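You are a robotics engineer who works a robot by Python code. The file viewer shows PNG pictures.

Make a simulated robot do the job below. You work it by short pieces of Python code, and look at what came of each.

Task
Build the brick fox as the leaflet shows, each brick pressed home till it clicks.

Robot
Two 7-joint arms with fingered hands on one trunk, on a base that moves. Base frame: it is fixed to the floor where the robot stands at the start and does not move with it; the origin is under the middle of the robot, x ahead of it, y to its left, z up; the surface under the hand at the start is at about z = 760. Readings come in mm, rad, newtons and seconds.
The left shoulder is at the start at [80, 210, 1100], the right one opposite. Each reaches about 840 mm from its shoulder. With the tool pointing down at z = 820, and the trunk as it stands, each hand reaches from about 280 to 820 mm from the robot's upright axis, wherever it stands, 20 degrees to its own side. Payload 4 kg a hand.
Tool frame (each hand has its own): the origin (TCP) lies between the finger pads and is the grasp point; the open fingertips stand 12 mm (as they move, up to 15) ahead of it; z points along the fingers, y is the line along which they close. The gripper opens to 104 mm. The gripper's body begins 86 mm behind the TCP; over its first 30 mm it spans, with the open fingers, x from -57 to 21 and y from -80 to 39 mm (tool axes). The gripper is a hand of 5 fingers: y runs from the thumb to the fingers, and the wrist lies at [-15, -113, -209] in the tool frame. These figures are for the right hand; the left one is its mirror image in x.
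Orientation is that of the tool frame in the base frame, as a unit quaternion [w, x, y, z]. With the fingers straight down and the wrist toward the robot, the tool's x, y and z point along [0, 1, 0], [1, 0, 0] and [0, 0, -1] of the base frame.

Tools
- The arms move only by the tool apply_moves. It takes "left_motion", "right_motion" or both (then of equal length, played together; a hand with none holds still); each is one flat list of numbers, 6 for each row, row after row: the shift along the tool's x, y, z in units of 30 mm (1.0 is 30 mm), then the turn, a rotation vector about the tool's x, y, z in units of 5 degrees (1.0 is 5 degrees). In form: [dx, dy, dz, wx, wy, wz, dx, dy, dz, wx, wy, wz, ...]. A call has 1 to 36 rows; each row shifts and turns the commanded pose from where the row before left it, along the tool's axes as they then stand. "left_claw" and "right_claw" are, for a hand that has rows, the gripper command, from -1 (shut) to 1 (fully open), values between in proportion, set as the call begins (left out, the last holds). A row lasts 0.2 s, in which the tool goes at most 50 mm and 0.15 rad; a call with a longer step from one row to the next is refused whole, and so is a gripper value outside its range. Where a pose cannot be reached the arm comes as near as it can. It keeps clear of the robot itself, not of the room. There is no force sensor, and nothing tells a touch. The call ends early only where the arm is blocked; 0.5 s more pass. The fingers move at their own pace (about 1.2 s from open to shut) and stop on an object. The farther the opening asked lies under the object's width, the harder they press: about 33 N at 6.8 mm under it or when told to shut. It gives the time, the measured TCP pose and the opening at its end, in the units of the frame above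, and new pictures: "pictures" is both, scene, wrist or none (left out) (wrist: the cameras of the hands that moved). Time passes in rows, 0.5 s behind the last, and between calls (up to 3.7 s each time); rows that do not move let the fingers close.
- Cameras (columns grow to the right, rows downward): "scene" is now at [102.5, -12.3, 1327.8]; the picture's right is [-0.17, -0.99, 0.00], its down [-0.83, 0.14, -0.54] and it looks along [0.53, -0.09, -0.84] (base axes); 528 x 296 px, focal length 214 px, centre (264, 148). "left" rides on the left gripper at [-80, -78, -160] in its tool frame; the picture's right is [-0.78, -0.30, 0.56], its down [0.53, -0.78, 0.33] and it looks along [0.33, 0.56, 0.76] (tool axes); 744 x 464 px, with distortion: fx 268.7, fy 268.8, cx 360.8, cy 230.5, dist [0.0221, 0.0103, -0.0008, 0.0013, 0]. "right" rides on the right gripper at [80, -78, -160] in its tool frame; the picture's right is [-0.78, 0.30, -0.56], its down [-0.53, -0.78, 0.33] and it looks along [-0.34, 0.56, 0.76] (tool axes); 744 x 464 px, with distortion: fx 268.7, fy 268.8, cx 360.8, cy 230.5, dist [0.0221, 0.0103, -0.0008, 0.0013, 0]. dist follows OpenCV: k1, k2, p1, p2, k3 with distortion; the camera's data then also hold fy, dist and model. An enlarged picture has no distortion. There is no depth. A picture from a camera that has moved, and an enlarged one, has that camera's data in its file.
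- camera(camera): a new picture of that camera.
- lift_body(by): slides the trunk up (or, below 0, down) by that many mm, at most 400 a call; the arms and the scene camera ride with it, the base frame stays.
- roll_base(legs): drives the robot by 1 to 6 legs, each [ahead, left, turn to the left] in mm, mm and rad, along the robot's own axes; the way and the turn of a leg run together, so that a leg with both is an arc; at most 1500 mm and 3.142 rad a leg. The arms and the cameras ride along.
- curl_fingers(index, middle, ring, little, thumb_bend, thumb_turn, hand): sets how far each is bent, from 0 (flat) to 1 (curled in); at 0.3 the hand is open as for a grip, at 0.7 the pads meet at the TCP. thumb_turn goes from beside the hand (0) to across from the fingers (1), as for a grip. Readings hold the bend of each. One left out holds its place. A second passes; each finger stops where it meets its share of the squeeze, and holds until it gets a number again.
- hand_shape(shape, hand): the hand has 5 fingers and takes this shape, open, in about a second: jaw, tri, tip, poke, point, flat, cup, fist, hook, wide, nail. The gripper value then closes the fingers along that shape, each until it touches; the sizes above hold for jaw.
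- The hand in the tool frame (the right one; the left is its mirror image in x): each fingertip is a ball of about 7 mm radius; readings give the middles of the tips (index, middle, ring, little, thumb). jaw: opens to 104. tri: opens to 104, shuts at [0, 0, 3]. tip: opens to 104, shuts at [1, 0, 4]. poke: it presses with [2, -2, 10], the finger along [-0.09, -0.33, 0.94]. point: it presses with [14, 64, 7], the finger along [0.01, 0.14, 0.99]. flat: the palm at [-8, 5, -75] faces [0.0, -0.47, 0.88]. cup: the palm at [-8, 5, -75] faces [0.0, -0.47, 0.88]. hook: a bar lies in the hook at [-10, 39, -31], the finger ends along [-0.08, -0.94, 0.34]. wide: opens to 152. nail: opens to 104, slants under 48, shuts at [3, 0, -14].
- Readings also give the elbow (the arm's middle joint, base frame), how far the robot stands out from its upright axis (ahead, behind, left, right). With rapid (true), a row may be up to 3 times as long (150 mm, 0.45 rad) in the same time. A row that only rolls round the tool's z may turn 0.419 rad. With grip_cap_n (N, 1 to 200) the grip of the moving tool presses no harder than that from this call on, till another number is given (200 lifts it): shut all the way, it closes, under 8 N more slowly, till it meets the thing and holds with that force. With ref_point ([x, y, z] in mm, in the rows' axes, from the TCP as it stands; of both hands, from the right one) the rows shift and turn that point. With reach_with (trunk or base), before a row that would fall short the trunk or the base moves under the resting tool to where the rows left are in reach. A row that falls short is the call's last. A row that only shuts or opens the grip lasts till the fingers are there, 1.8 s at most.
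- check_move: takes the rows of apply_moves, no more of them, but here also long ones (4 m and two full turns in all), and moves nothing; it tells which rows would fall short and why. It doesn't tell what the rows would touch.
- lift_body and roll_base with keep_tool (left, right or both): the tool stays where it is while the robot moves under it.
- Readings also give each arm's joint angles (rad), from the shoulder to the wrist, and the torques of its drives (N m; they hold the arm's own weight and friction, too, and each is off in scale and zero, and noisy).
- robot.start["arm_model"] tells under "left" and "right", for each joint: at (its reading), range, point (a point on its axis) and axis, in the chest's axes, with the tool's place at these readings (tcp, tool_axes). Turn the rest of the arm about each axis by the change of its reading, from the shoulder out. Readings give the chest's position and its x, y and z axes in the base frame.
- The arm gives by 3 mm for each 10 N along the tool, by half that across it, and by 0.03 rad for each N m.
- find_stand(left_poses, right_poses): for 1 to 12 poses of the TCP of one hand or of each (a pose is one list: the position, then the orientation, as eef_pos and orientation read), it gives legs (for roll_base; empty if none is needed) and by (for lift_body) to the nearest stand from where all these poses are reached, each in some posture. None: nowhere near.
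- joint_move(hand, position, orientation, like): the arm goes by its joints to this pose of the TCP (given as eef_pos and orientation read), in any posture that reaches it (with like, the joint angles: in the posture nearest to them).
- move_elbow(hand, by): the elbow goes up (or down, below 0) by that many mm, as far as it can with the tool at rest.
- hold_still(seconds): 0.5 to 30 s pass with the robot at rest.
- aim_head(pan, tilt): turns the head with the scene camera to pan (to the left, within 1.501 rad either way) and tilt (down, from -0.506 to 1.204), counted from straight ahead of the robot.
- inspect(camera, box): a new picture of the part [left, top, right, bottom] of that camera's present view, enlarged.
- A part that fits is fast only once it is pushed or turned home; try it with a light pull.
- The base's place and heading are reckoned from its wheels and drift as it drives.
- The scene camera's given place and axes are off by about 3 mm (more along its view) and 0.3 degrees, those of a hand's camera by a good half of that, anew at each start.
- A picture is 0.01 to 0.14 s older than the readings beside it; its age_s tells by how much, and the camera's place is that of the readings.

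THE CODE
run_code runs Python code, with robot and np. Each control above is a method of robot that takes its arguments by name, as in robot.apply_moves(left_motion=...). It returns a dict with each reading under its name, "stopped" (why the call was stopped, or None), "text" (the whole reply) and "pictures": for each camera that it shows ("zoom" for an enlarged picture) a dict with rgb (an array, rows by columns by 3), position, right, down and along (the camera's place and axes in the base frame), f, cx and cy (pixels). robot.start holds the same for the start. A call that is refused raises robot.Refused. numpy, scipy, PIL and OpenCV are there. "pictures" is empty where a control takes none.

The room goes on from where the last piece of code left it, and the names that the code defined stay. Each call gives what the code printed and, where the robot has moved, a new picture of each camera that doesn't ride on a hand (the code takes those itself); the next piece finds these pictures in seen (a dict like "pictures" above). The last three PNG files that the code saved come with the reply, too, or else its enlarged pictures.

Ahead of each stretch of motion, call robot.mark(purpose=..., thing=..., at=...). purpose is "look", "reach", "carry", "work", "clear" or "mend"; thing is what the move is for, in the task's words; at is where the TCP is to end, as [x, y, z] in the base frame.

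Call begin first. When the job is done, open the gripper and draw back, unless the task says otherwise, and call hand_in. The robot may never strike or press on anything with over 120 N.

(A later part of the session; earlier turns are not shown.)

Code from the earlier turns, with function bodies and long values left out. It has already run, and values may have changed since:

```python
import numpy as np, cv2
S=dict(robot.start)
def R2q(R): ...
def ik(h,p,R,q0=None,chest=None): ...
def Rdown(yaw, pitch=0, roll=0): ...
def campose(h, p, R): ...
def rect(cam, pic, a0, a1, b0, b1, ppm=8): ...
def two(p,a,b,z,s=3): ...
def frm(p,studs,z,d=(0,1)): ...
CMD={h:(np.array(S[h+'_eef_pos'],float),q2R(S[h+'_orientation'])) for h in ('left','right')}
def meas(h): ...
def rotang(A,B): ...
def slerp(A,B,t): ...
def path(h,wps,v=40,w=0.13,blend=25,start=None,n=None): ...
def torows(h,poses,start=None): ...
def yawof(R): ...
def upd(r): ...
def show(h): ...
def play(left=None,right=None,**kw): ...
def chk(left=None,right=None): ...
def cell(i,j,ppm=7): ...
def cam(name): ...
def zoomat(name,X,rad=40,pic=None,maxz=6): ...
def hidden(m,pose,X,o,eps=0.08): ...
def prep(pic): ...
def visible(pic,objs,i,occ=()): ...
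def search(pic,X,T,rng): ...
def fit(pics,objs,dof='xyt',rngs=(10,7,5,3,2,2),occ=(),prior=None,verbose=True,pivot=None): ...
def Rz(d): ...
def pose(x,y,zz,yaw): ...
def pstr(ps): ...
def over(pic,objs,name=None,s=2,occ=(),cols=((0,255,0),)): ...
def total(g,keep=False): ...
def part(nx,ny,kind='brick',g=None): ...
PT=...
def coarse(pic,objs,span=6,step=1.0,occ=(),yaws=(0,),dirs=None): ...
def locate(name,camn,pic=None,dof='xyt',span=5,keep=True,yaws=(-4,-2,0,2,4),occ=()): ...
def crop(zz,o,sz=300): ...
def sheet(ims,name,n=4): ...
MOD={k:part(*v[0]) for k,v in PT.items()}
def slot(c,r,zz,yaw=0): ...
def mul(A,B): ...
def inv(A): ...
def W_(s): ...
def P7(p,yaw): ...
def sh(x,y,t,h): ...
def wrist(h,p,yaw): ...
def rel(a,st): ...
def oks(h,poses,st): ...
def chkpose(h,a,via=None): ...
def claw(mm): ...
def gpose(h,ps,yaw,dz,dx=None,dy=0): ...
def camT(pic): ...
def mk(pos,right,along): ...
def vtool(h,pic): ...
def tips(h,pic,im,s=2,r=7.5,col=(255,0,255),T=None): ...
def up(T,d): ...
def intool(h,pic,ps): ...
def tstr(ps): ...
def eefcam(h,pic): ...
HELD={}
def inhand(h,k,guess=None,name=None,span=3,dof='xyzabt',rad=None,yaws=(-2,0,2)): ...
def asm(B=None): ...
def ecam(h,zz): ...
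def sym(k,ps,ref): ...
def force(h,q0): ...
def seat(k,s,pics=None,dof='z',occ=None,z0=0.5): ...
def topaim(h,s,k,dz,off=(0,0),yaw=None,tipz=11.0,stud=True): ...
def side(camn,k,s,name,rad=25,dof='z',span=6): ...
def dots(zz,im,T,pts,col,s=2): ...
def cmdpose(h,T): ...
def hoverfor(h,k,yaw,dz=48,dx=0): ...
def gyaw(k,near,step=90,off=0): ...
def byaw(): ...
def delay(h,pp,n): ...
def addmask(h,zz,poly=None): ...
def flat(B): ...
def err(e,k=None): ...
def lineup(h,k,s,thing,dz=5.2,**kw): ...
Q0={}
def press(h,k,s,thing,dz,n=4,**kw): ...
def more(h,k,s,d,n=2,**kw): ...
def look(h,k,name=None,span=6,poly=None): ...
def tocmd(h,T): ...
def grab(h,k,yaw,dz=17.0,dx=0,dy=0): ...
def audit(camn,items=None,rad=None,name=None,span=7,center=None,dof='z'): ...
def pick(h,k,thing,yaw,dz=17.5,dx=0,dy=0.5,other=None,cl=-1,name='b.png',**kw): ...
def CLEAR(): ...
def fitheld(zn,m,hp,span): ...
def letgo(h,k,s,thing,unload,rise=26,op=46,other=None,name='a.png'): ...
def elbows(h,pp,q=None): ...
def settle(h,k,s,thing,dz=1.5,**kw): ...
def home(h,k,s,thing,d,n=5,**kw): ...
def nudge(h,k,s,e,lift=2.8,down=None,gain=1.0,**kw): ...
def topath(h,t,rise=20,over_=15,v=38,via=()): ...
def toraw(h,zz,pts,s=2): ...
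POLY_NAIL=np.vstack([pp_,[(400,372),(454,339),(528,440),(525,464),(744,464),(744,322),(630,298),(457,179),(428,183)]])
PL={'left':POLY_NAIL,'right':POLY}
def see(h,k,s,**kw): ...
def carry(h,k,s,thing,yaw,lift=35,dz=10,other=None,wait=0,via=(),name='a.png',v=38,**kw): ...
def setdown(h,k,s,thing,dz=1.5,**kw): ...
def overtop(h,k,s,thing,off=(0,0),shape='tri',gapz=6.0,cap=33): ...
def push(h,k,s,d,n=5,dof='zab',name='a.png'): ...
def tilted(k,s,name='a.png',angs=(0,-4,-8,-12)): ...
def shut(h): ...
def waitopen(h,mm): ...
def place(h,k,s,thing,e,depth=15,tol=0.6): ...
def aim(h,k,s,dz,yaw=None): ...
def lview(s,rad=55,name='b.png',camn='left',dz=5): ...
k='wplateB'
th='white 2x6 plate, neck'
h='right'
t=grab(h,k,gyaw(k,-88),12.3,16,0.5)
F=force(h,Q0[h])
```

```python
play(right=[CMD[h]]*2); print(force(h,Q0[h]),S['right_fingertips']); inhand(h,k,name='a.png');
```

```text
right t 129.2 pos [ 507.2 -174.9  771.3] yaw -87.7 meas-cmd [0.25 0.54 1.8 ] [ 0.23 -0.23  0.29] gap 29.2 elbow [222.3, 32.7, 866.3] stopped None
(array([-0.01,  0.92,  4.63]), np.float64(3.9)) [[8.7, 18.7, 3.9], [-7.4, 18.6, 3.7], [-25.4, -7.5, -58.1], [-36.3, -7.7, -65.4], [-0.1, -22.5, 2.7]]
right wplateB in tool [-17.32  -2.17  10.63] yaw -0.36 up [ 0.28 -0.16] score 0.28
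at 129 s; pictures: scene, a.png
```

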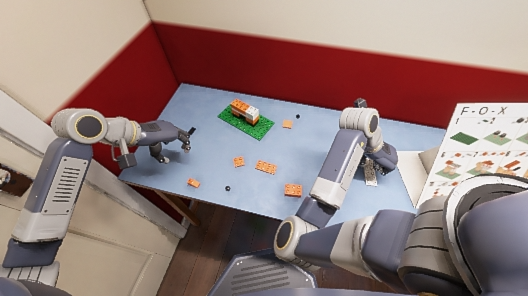

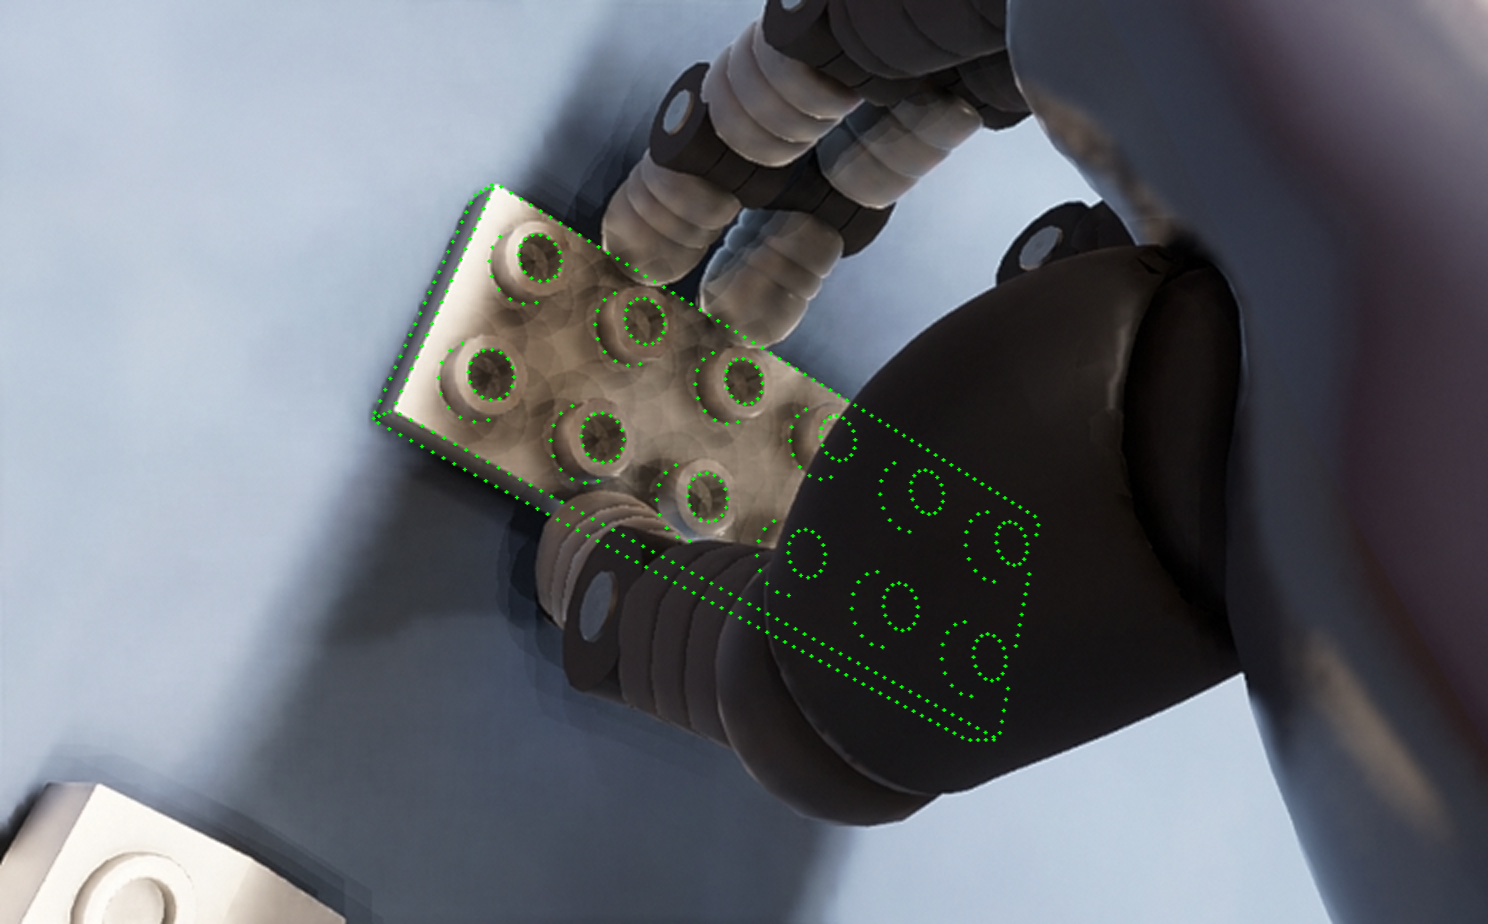

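```python
robot.mark(purpose='carry',thing=th,at=[float(x) for x in W_('neck')[0]+[0,0,20]])
play(right=path(h,[up(CMD[h],16)],n=3)); print(S['right_fingertips']); inhand(h,k,name='a.png');
```

```text
right t 130.3 pos [ 506.3 -173.9  786. ] yaw -88.1 meas-cmd [-0.65  1.54  0.5 ] [ 0.23 -0.11 -0.06] gap 13.2 elbow [232.1, 41.7, 871.3] stopped None
[[9.4, 14.2, 4.7], [-6.9, 13.2, 4.9], [-24.3, -6.4, -56.4], [-36.2, -8.7, -63.4], [0.8, -13.8, 2.9]]
right wplateB in tool [-16.92  -5.69   9.54] yaw 0.08 up [ 0.63 -2.15] score 0.12
at 131 s; pictures: scene, a.png
```

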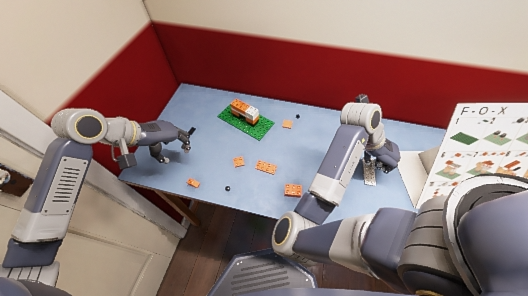

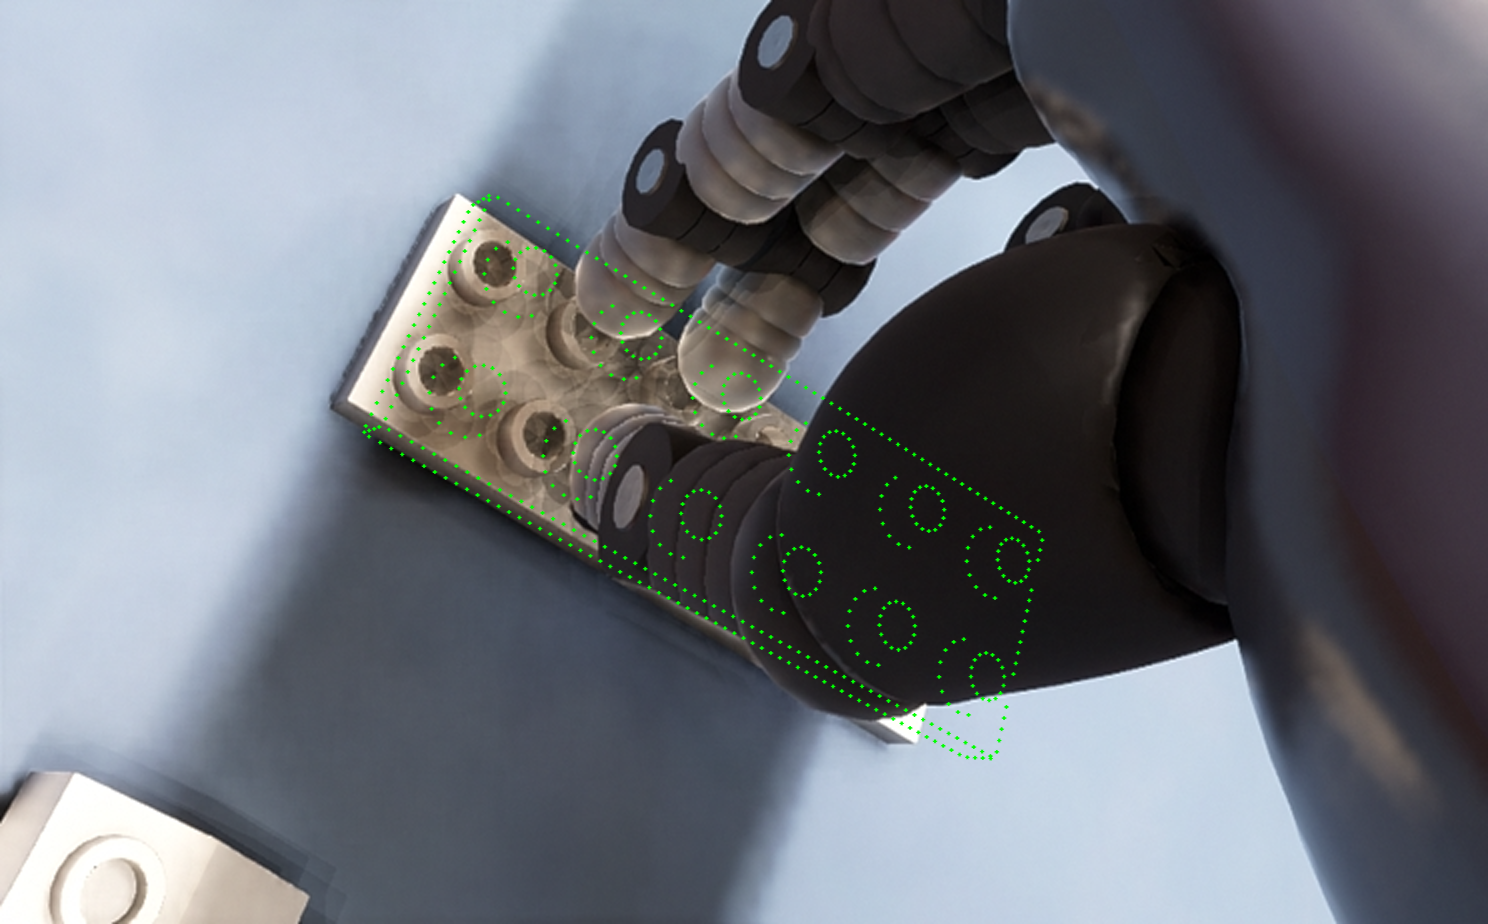

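```python
print(POLY_NAIL)
robot.mark(purpose='mend',thing=th,at=[float(x) for x in up(CMD[h],18)[0]])
play(right=path(h,[up(CMD[h],18)],n=2),right_claw=claw(42),grip_cap_n=200)
upd(robot.hand_shape(shape='nail',hand=h)); print(S['right_fingertips'],S['right_finger_gap'])
look(h,k,name='a.png');
```

```text
[[398.54 192.03]
 [386.96 205.56]
 [383.1  215.22]
 [367.68 232.58]
 [359.96 255.73]
 [365.75 261.51]
 [377.31 261.51]
 [385.99 268.27]
 [382.72 282.75]
 [376.35 307.9 ]
 [373.45 318.56]
 [362.26 311.78]
 [359.95 301.13]
 [348.37 297.84]
 [339.66 305.02]
 [334.78 329.3 ]
 [327.95 344.91]
 [330.81 359.57]
 [354.06 370.3 ]
 [400.   372.  ]
 [454.   339.  ]
 [528.   440.  ]
 [525.   464.  ]
 [744.   464.  ]
 [744.   322.  ]
 [630.   298.  ]
 [457.   179.  ]
 [428.   183.  ]]
right t 131.5 pos [ 507.3 -174.1  802.8] yaw -88.3 meas-cmd [ 0.35  1.34 -0.7 ] [ 0.12  0.   -0.29] gap 40.2 elbow [241.2, 43.5, 875.0] stopped None
[[0.4, 59.5, 2.2], [-9.2, -4.6, -43.4], [-25.4, -7.0, -55.1], [-36.0, -8.2, -62.6], [-0.2, -59.4, 1.2]] 90.9
right wplateB [ 490.08 -172.31  760.6 ] yaw -0.80 up [0. 0.] moved 3.3 score 0.46
at 134 s; pictures: scene, a.png
```

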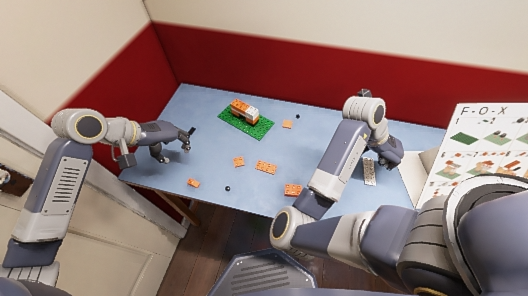

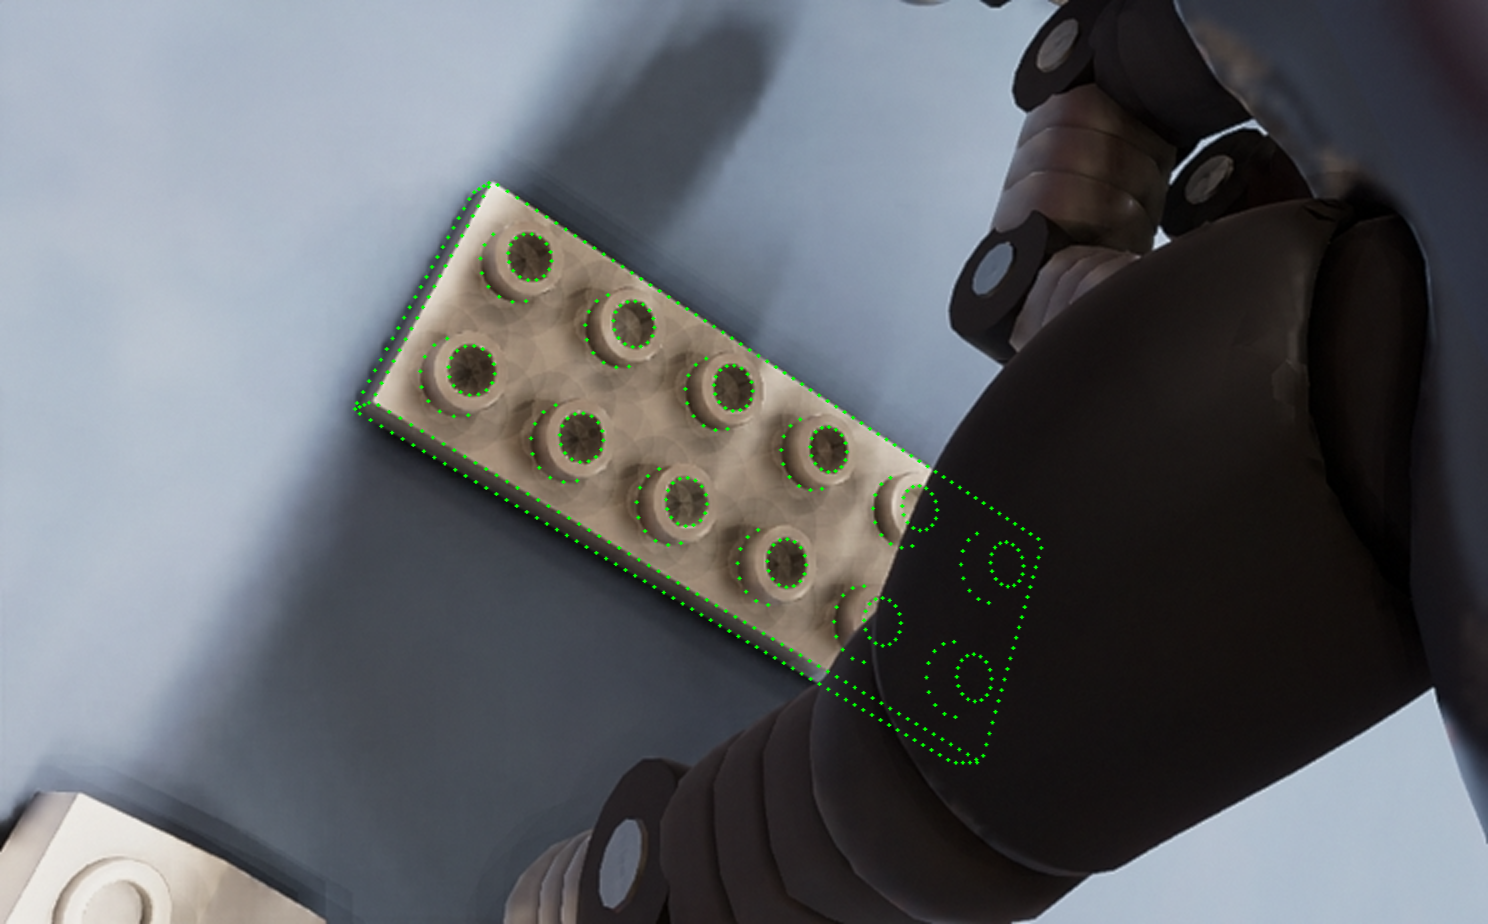

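```python
PL[h]=POLY_NAIL
t=grab(h,k,gyaw(k,-88),14,5,0.7); robot.mark(purpose='reach',thing=th,at=[float(x) for x in up(t,-22)[0]])
play(right=[CMD[h]]+path(h,[t],n=4),right_claw=claw(42)); print(S['right_fingertips']); print(waitopen(h,42)); look(h,k,span=3,name='a.png',poly=POLY_NAIL);
```

```text
right t 136.3 pos [ 495.2 -172.7  775.9] yaw -90.2 meas-cmd [0.48 1.72 0.5 ] [-0.12 -0.    0.28] gap 42.1 elbow [220.4, 36.1, 868.5] stopped None
[[0.8, 28.9, -14.0], [-8.5, -3.7, -47.3], [-25.4, -7.0, -55.1], [-36.0, -8.2, -62.6], [1.6, -28.5, -14.6]]
True
right wplateB [ 490.4  -171.35  761.59] yaw -0.54 up [0. 0.] moved 1.0 score 0.59
at 136 s; pictures: scene, a.png
```

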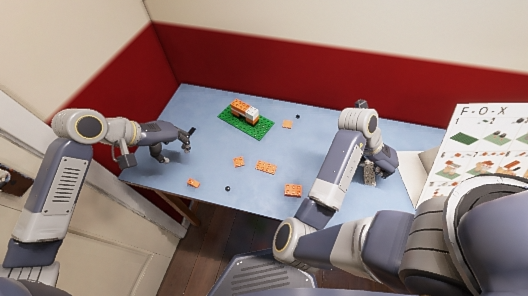

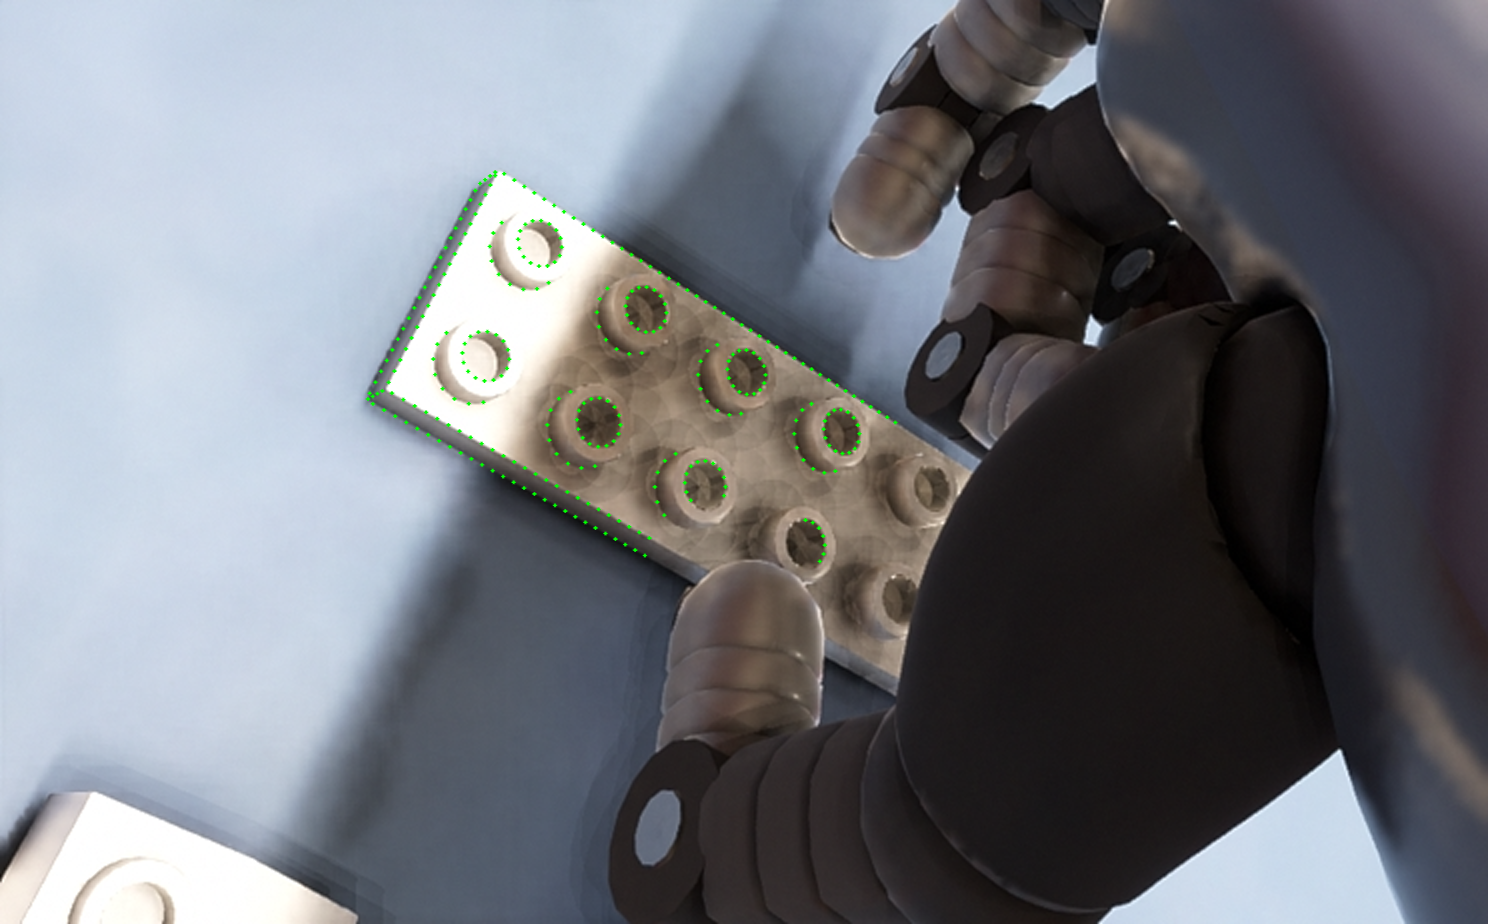

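```python
def naildown(h,k,yaw,dx,dy=0.3,dz=-8.3,step=90,n=3):
    Q0[h]=np.array(S[h+'_joint torques']); p,R=PT[k][1]; PT[k][1]=(np.r_[p[:2],0.5*(p[2]+760.7)],R)
    t=grab(h,k,gyaw(k,yaw,step) if step else yaw,dz,dx,dy); robot.mark(purpose='reach',thing=th,at=[float(x) for x in t[0]])
    play(**{h:path(h,[t],n=n)}); F=force(h,Q0[h]); print(F,S[h+'_fingertips'][0],S[h+'_fingertips'][4])
    for i in range(2):
        if F[1]>1.3: break
        play(**{h:[up(CMD[h],-1.8)]}); F=force(h,Q0[h]); print(F)
    look(h,k,span=3,poly=POLY_NAIL); HELD[h]=mul(inv(meas(h)),PT[k][1]); print(' before closing',tstr(HELD[h])); return F[1]
def held(h,k,name='a.png',span=3):
    E=meas(h); m=MOD[k]; hp=mul(E,HELD[h]); pp=ecam(h,cam(h)); zn=addmask(h,ecam(h,zoomat(h,hp[0]+[0,0,m['h']/2],max(np.hypot(m['a'],m['b'])+8,20),pp)),PL[h])
    hs,o=fitheld(zn,m,hp,span); HELD[h]=mul(inv(E),o[0][1]); print(k,'in tool',tstr(HELD[h]),'z %.1f score %.2f'%(o[0][1][0][2],hs)); over(zn,o,name); held.score=hs; return hs
def nailshut(h,k,cap=5):
    play(**{h:[CMD[h]],h+'_claw':-1},grip_cap_n=cap); print(S[h+'_fingertips'][0],S[h+'_fingertips'][4]); return held(h,k)
f=naildown(h,k,-90,5)
if 1.3<f<7 and abs(HELD[h][0][1])<3: nailshut(h,k)
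```

```text
right t 137.1 pos [ 495.3 -172.   754. ] yaw -90.8 meas-cmd [0.38 1.41 1.65] [-0.    0.11  0.02] gap 42.2 elbow [212.1, 27.7, 864.6] stopped None
(array([ 0.32, -0.25,  3.41]), np.float64(3.7)) [0.8, 28.9, -14.0] [1.6, -28.5, -14.6]
right wplateB [ 490.4  -171.64  761.79] yaw -0.52 up [0. 0.] moved 0.3 score 0.56
 before closing [-4.92 -0.3  -7.78] yaw -0.28 up [-0.12 -0.11]
right t 137.8 pos [ 495.2 -172.5  754. ] yaw -90.9 meas-cmd [0.28 0.91 1.65] [-0.12  0.11 -0.09] gap 31.4 elbow [211.9, 29.9, 864.0] stopped None
[2.4, 21.0, -14.5] [2.0, -23.8, -15.1]
wplateB in tool [-4.82 -1.44 -7.53] yaw -0.46 up [ 0.05 -0.32] z 761.5 score 0.57
at 138 s; pictures: scene, a.png
```

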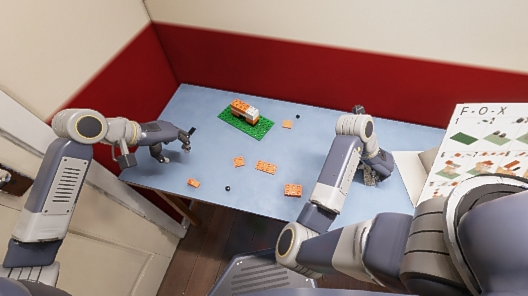

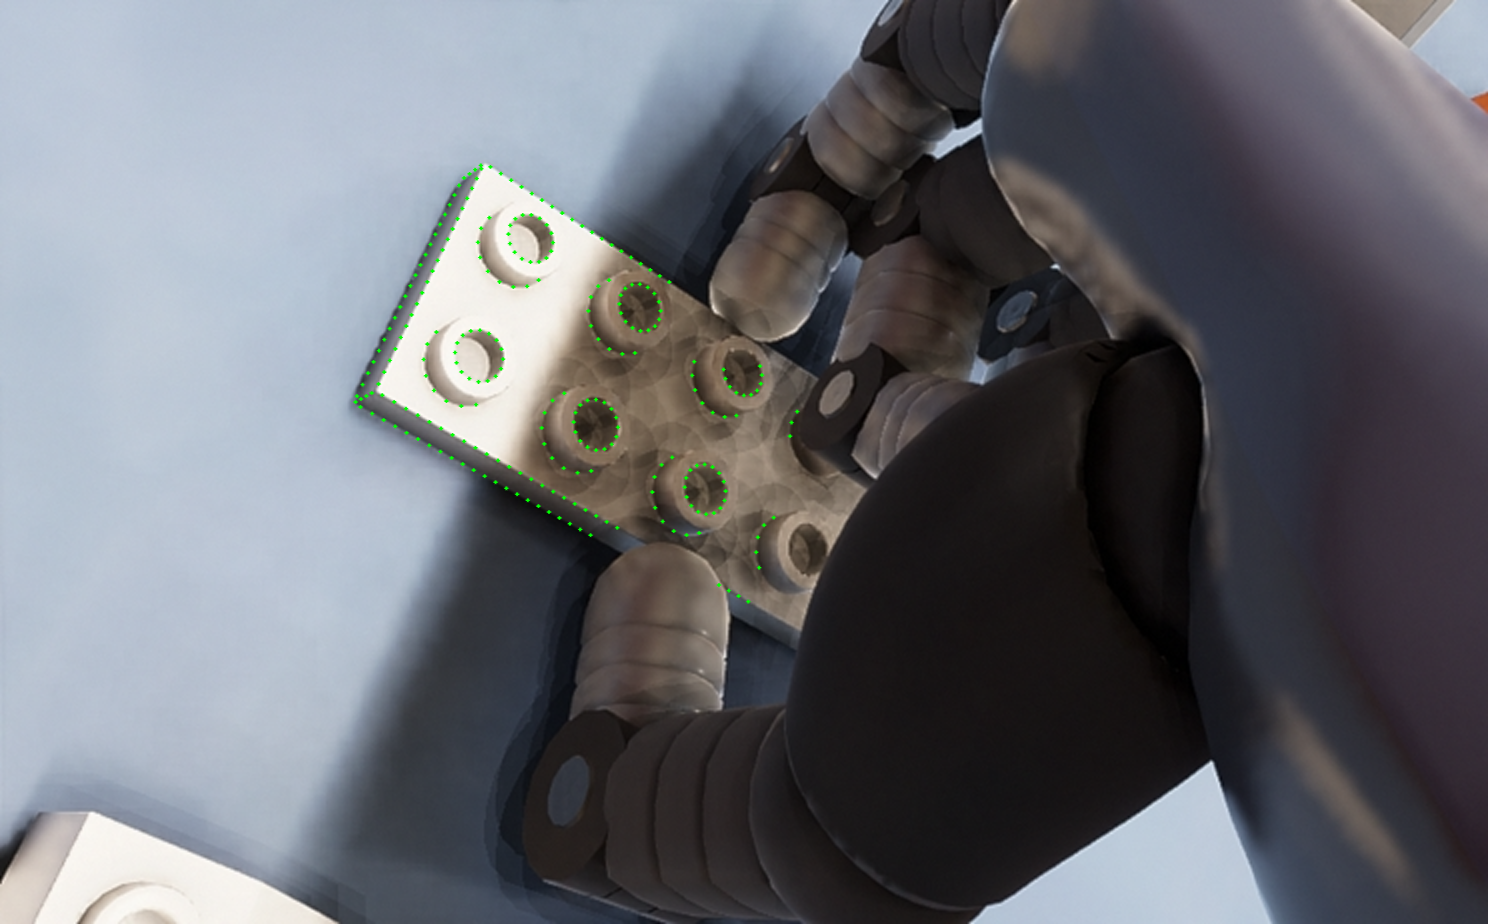

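```python
def naillift(h,k,s,d=22):
    robot.mark(purpose='carry',thing=th,at=[float(x) for x in W_(s)[0]+[0,0,2]])
    c=CMD[h]; play(**{h:[c,up(c,4),up(c,d*0.5),up(c,d*0.82),up(c,d)]}); print(S[h+'_fingertips'][0],S[h+'_fingertips'][4]); return held(h,k)
naillift(h,k,'neck')
```

```text
right t 139.3 pos [ 494.2 -173.7  774.4] yaw -90.9 meas-cmd [-0.72 -0.29  0.05] [ 0.23  0.34 -0.09] gap 25.4 elbow [220.9, 36.8, 863.0] stopped None
[3.4, 20.0, -14.0] [2.3, -22.3, -12.9]
wplateB in tool [-5.14 -1.35 -5.76] yaw -1.20 up [ 6.29 -2.34] z 780.2 score 0.56
at 139 s; pictures: scene, a.png
```

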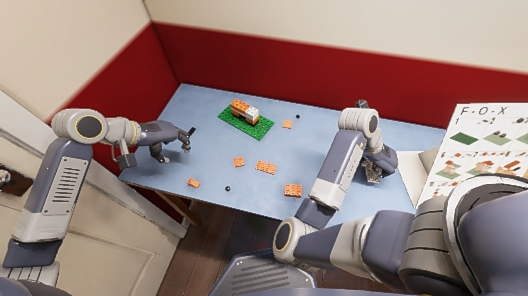

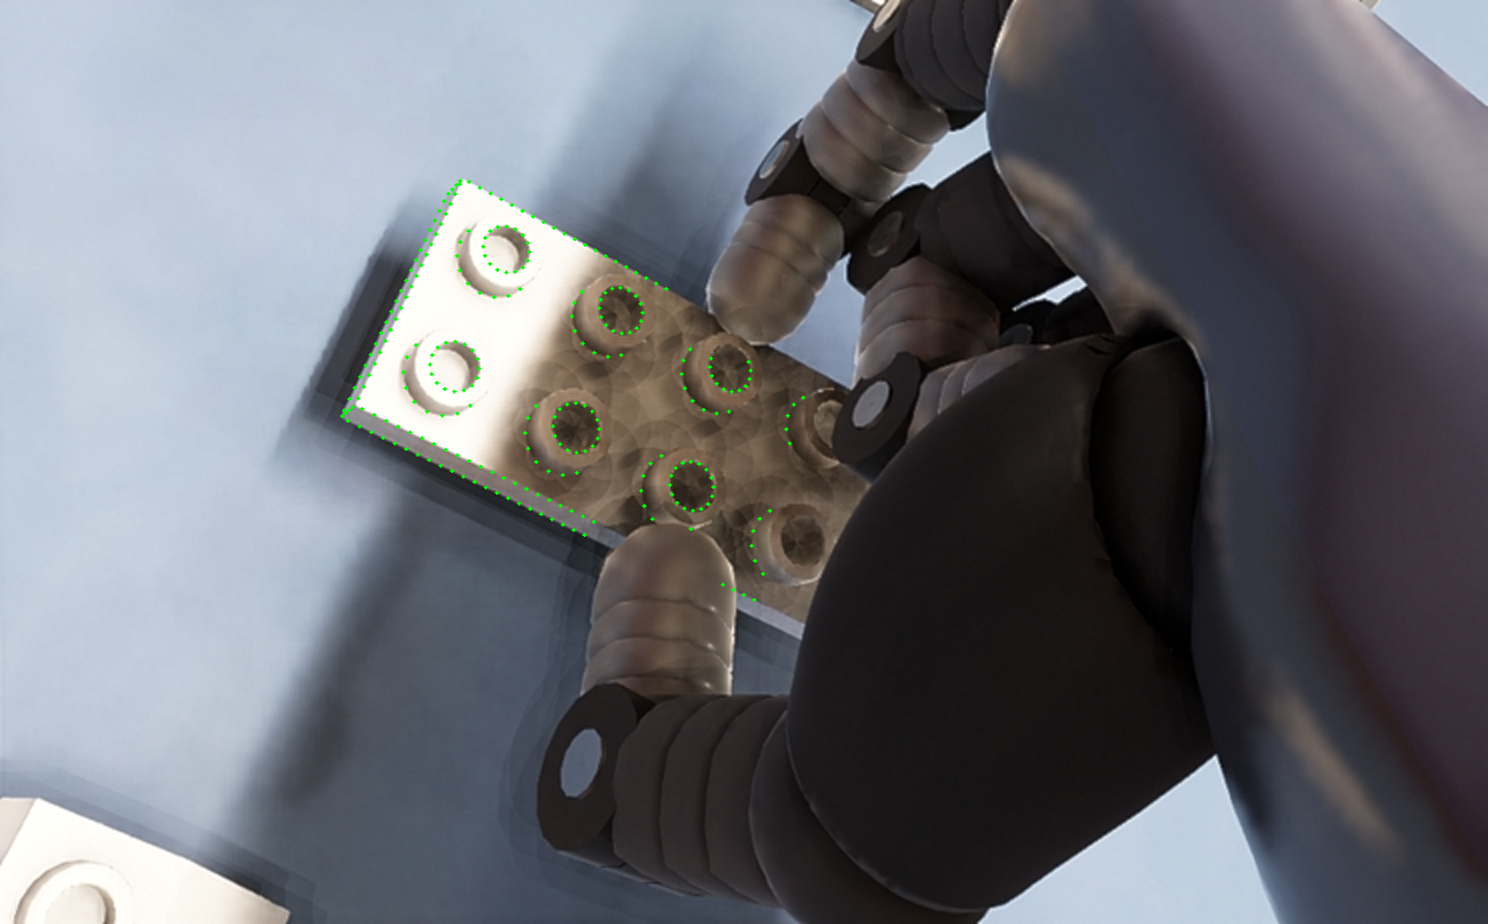

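```python
upd(robot.hold_still(seconds=0.6)); print(S['right_fingertips'],S['right_finger_gap']); held(h,k)
```

```text
[[3.4, 20.0, -14.0], [-9.0, -2.5, -56.1], [-25.3, -4.8, -64.1], [-37.5, -5.8, -68.2], [2.3, -22.3, -12.9]] 25.4
wplateB in tool [-5.17 -1.32 -5.73] yaw -1.21 up [ 6.36 -2.35] z 780.0 score 0.57
at 140 s; pictures: scene, a.png
```

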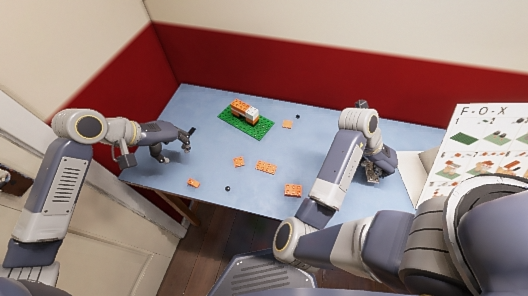

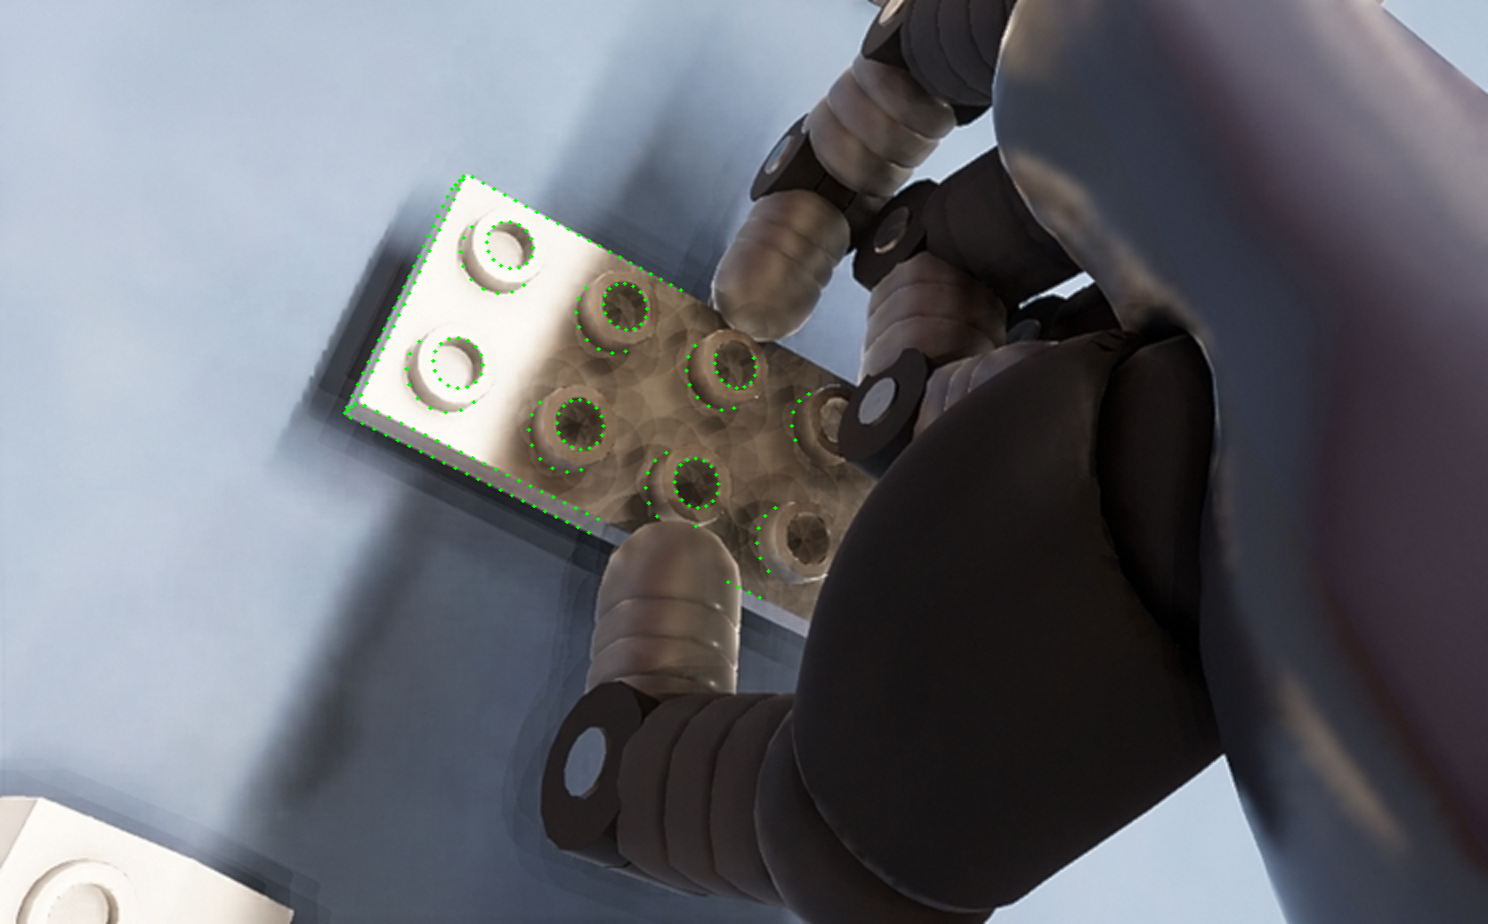

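```python
OFF=np.zeros(3); e=carry(h,k,'neck',th,byaw()+90,lift=60,dz=10,v=34); print(S['right_fingertips']); lview('neck',70);
```

```text
every row is in reach
right fingertips at the last pose, as now bent (base frame): [[636.0, 223.0, 850.0], [609.0, 218.0, 892.0], [600.0, 203.0, 898.0], [594.0, 192.0, 902.0], [597.0, 241.0, 852.0]]
right t 143.5 pos [616.5 231.6 836.8] yaw -25.9 meas-cmd [-1.07  1.03 -0.02] [ 0.06 -0.1  -0.32] gap 25.4 elbow [241.1, 128.3, 944.1] stopped None
base [626.53 253.9  761.23] yaw -114.61 up [-0.04  0.12] score 0.58
wplateB in tool [-5.16 -1.35 -5.75] yaw -1.17 up [ 8.03 -1.95] score 0.61
wplateB rel. to slot [-1.65 -1.   10.29] yaw -0.02 up [-1.43  0.16]
[[3.4, 20.0, -14.0], [-9.0, -2.5, -56.1], [-25.3, -4.8, -64.1], [-37.5, -5.8, -68.2], [2.3, -22.3, -12.9]]
at 143 s; pictures: scene, a.png, b.png
```

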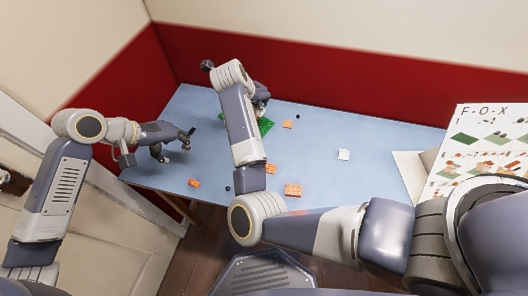

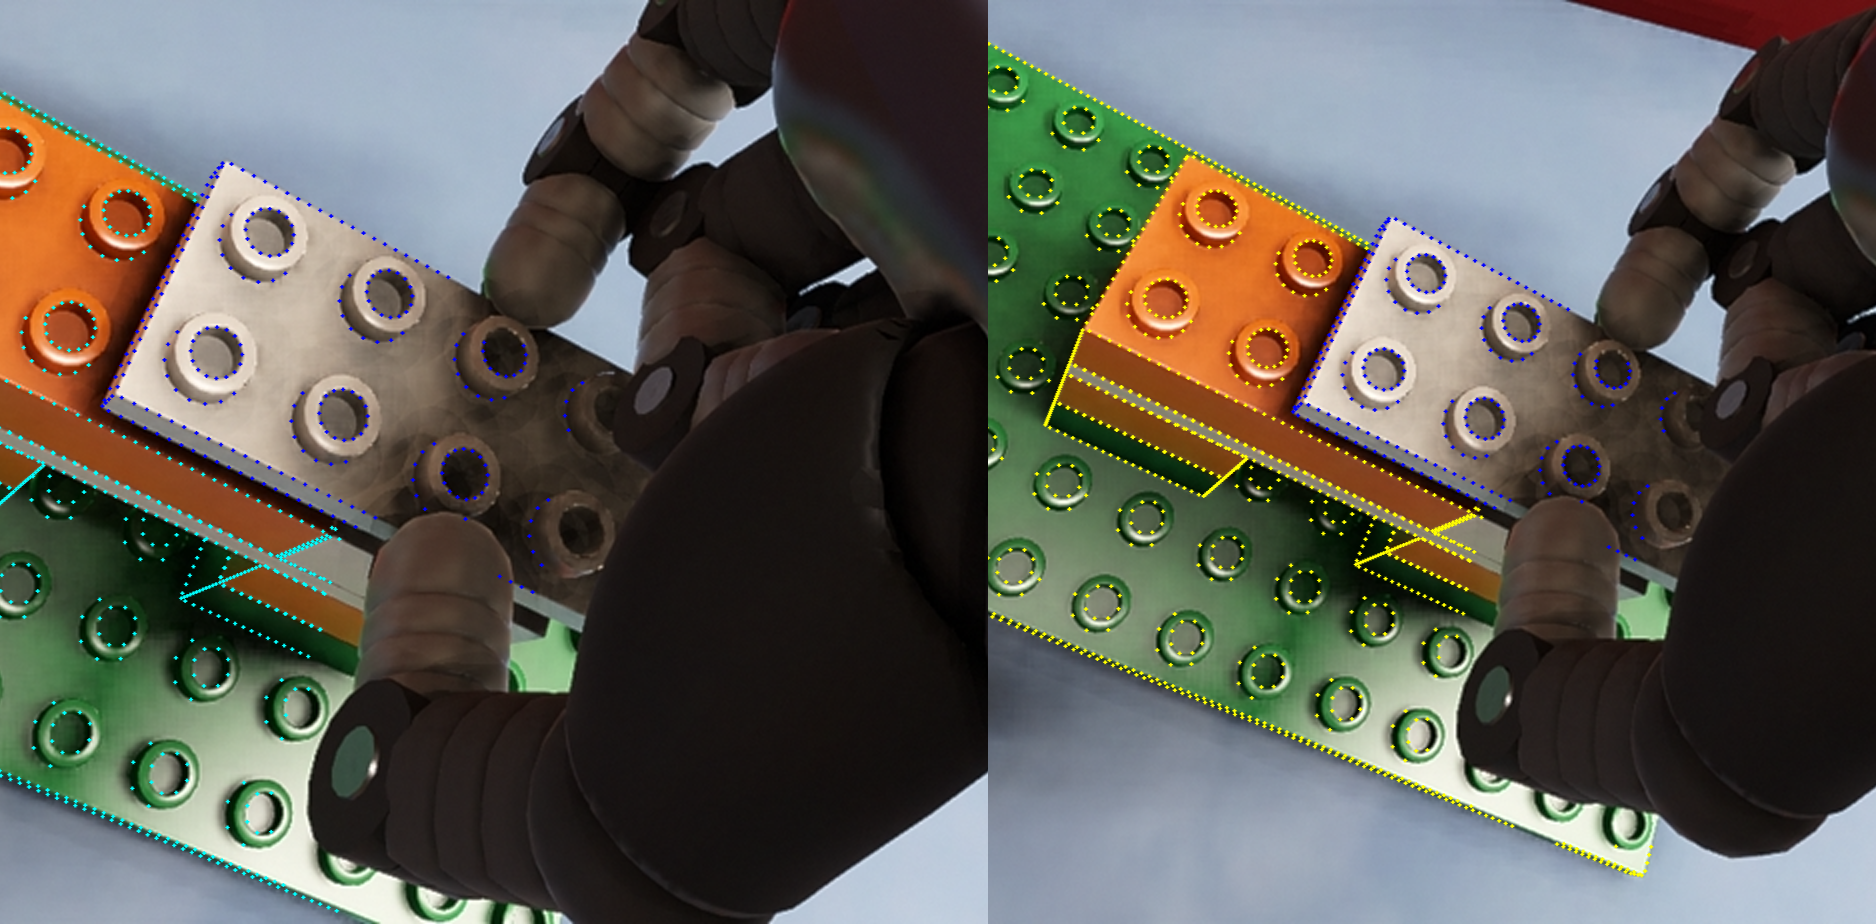

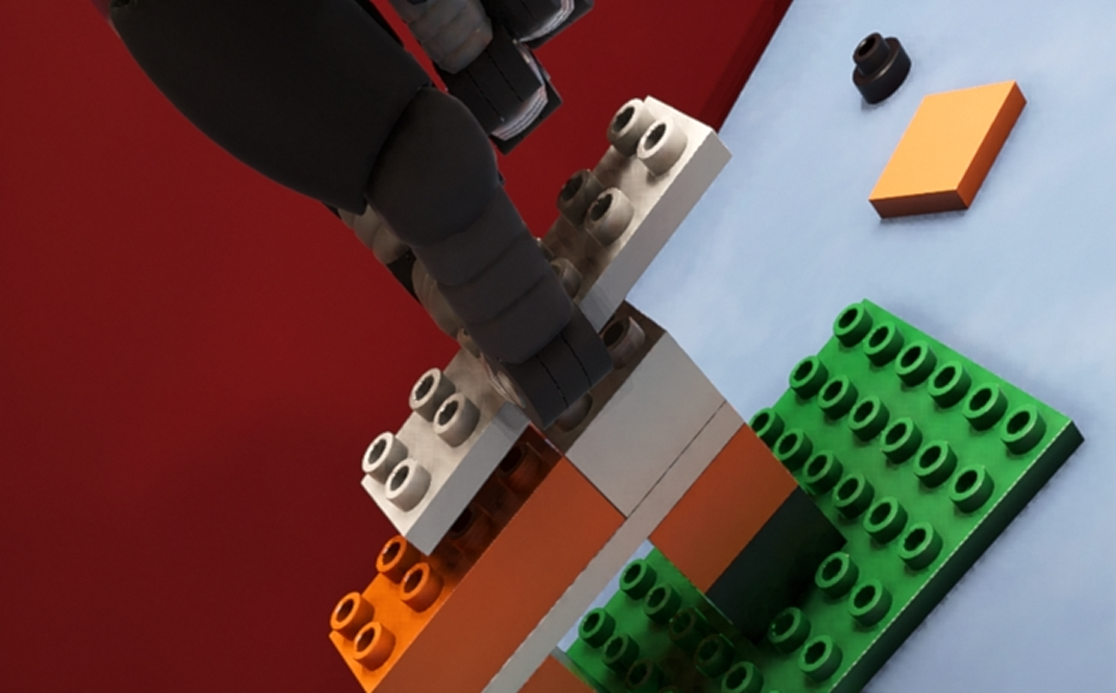

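```python
e=lineup(h,k,'neck',th,dz=5.6)
if err(e,k)<1.8 and see.hs>0.4:
    e=setdown(h,k,'neck',th,dz=2.0)
print(err(e,k),S['right_fingertips']); lview('neck',70);
```

```text
right t 144.4 pos [617.5 229.8 831.8] yaw -25.5 meas-cmd [-0.36  1.05 -0.48] [ 0.12  0.09 -0.04] gap 25.4 elbow [240.7, 126.6, 935.8] stopped None
base [626.78 253.39 761.1 ] yaw -114.29 up [0.05 0.17] score 0.58
wplateB in tool [-5.21 -1.35 -5.77] yaw -1.09 up [ 8.26 -1.99] score 0.62
wplateB rel. to slot [-0.51 -0.01  5.24] yaw -0.13 up [-0.18  0.09]
right t 145.3 pos [616.1 229.6 830.1] yaw -25.5 meas-cmd [-1.56  1.31  1.03] [-0.1   0.18 -0.18] gap 25.3 elbow [239.4, 124.1, 938.4] stopped None
force (array([-0.43, -0.25,  3.24]), np.float64(2.9))
base [625.76 254.09 760.71] yaw -114.46 up [-0.11  0.12] score 0.58
wplateB in tool [-4.94 -1.62 -5.5 ] yaw -0.33 up [ 6.96 -3.1 ] score 0.62
wplateB rel. to slot [-0.01 -0.02  3.77] yaw -0.75 up [ 0.92 -1.01]
0.5429162588593143 [[2.4, 19.4, -14.7], [-9.0, -2.5, -56.1], [-25.3, -4.8, -64.1], [-37.5, -5.8, -68.2], [2.9, -21.5, -13.7]]
at 145 s; pictures: scene, a.png, b.png
```

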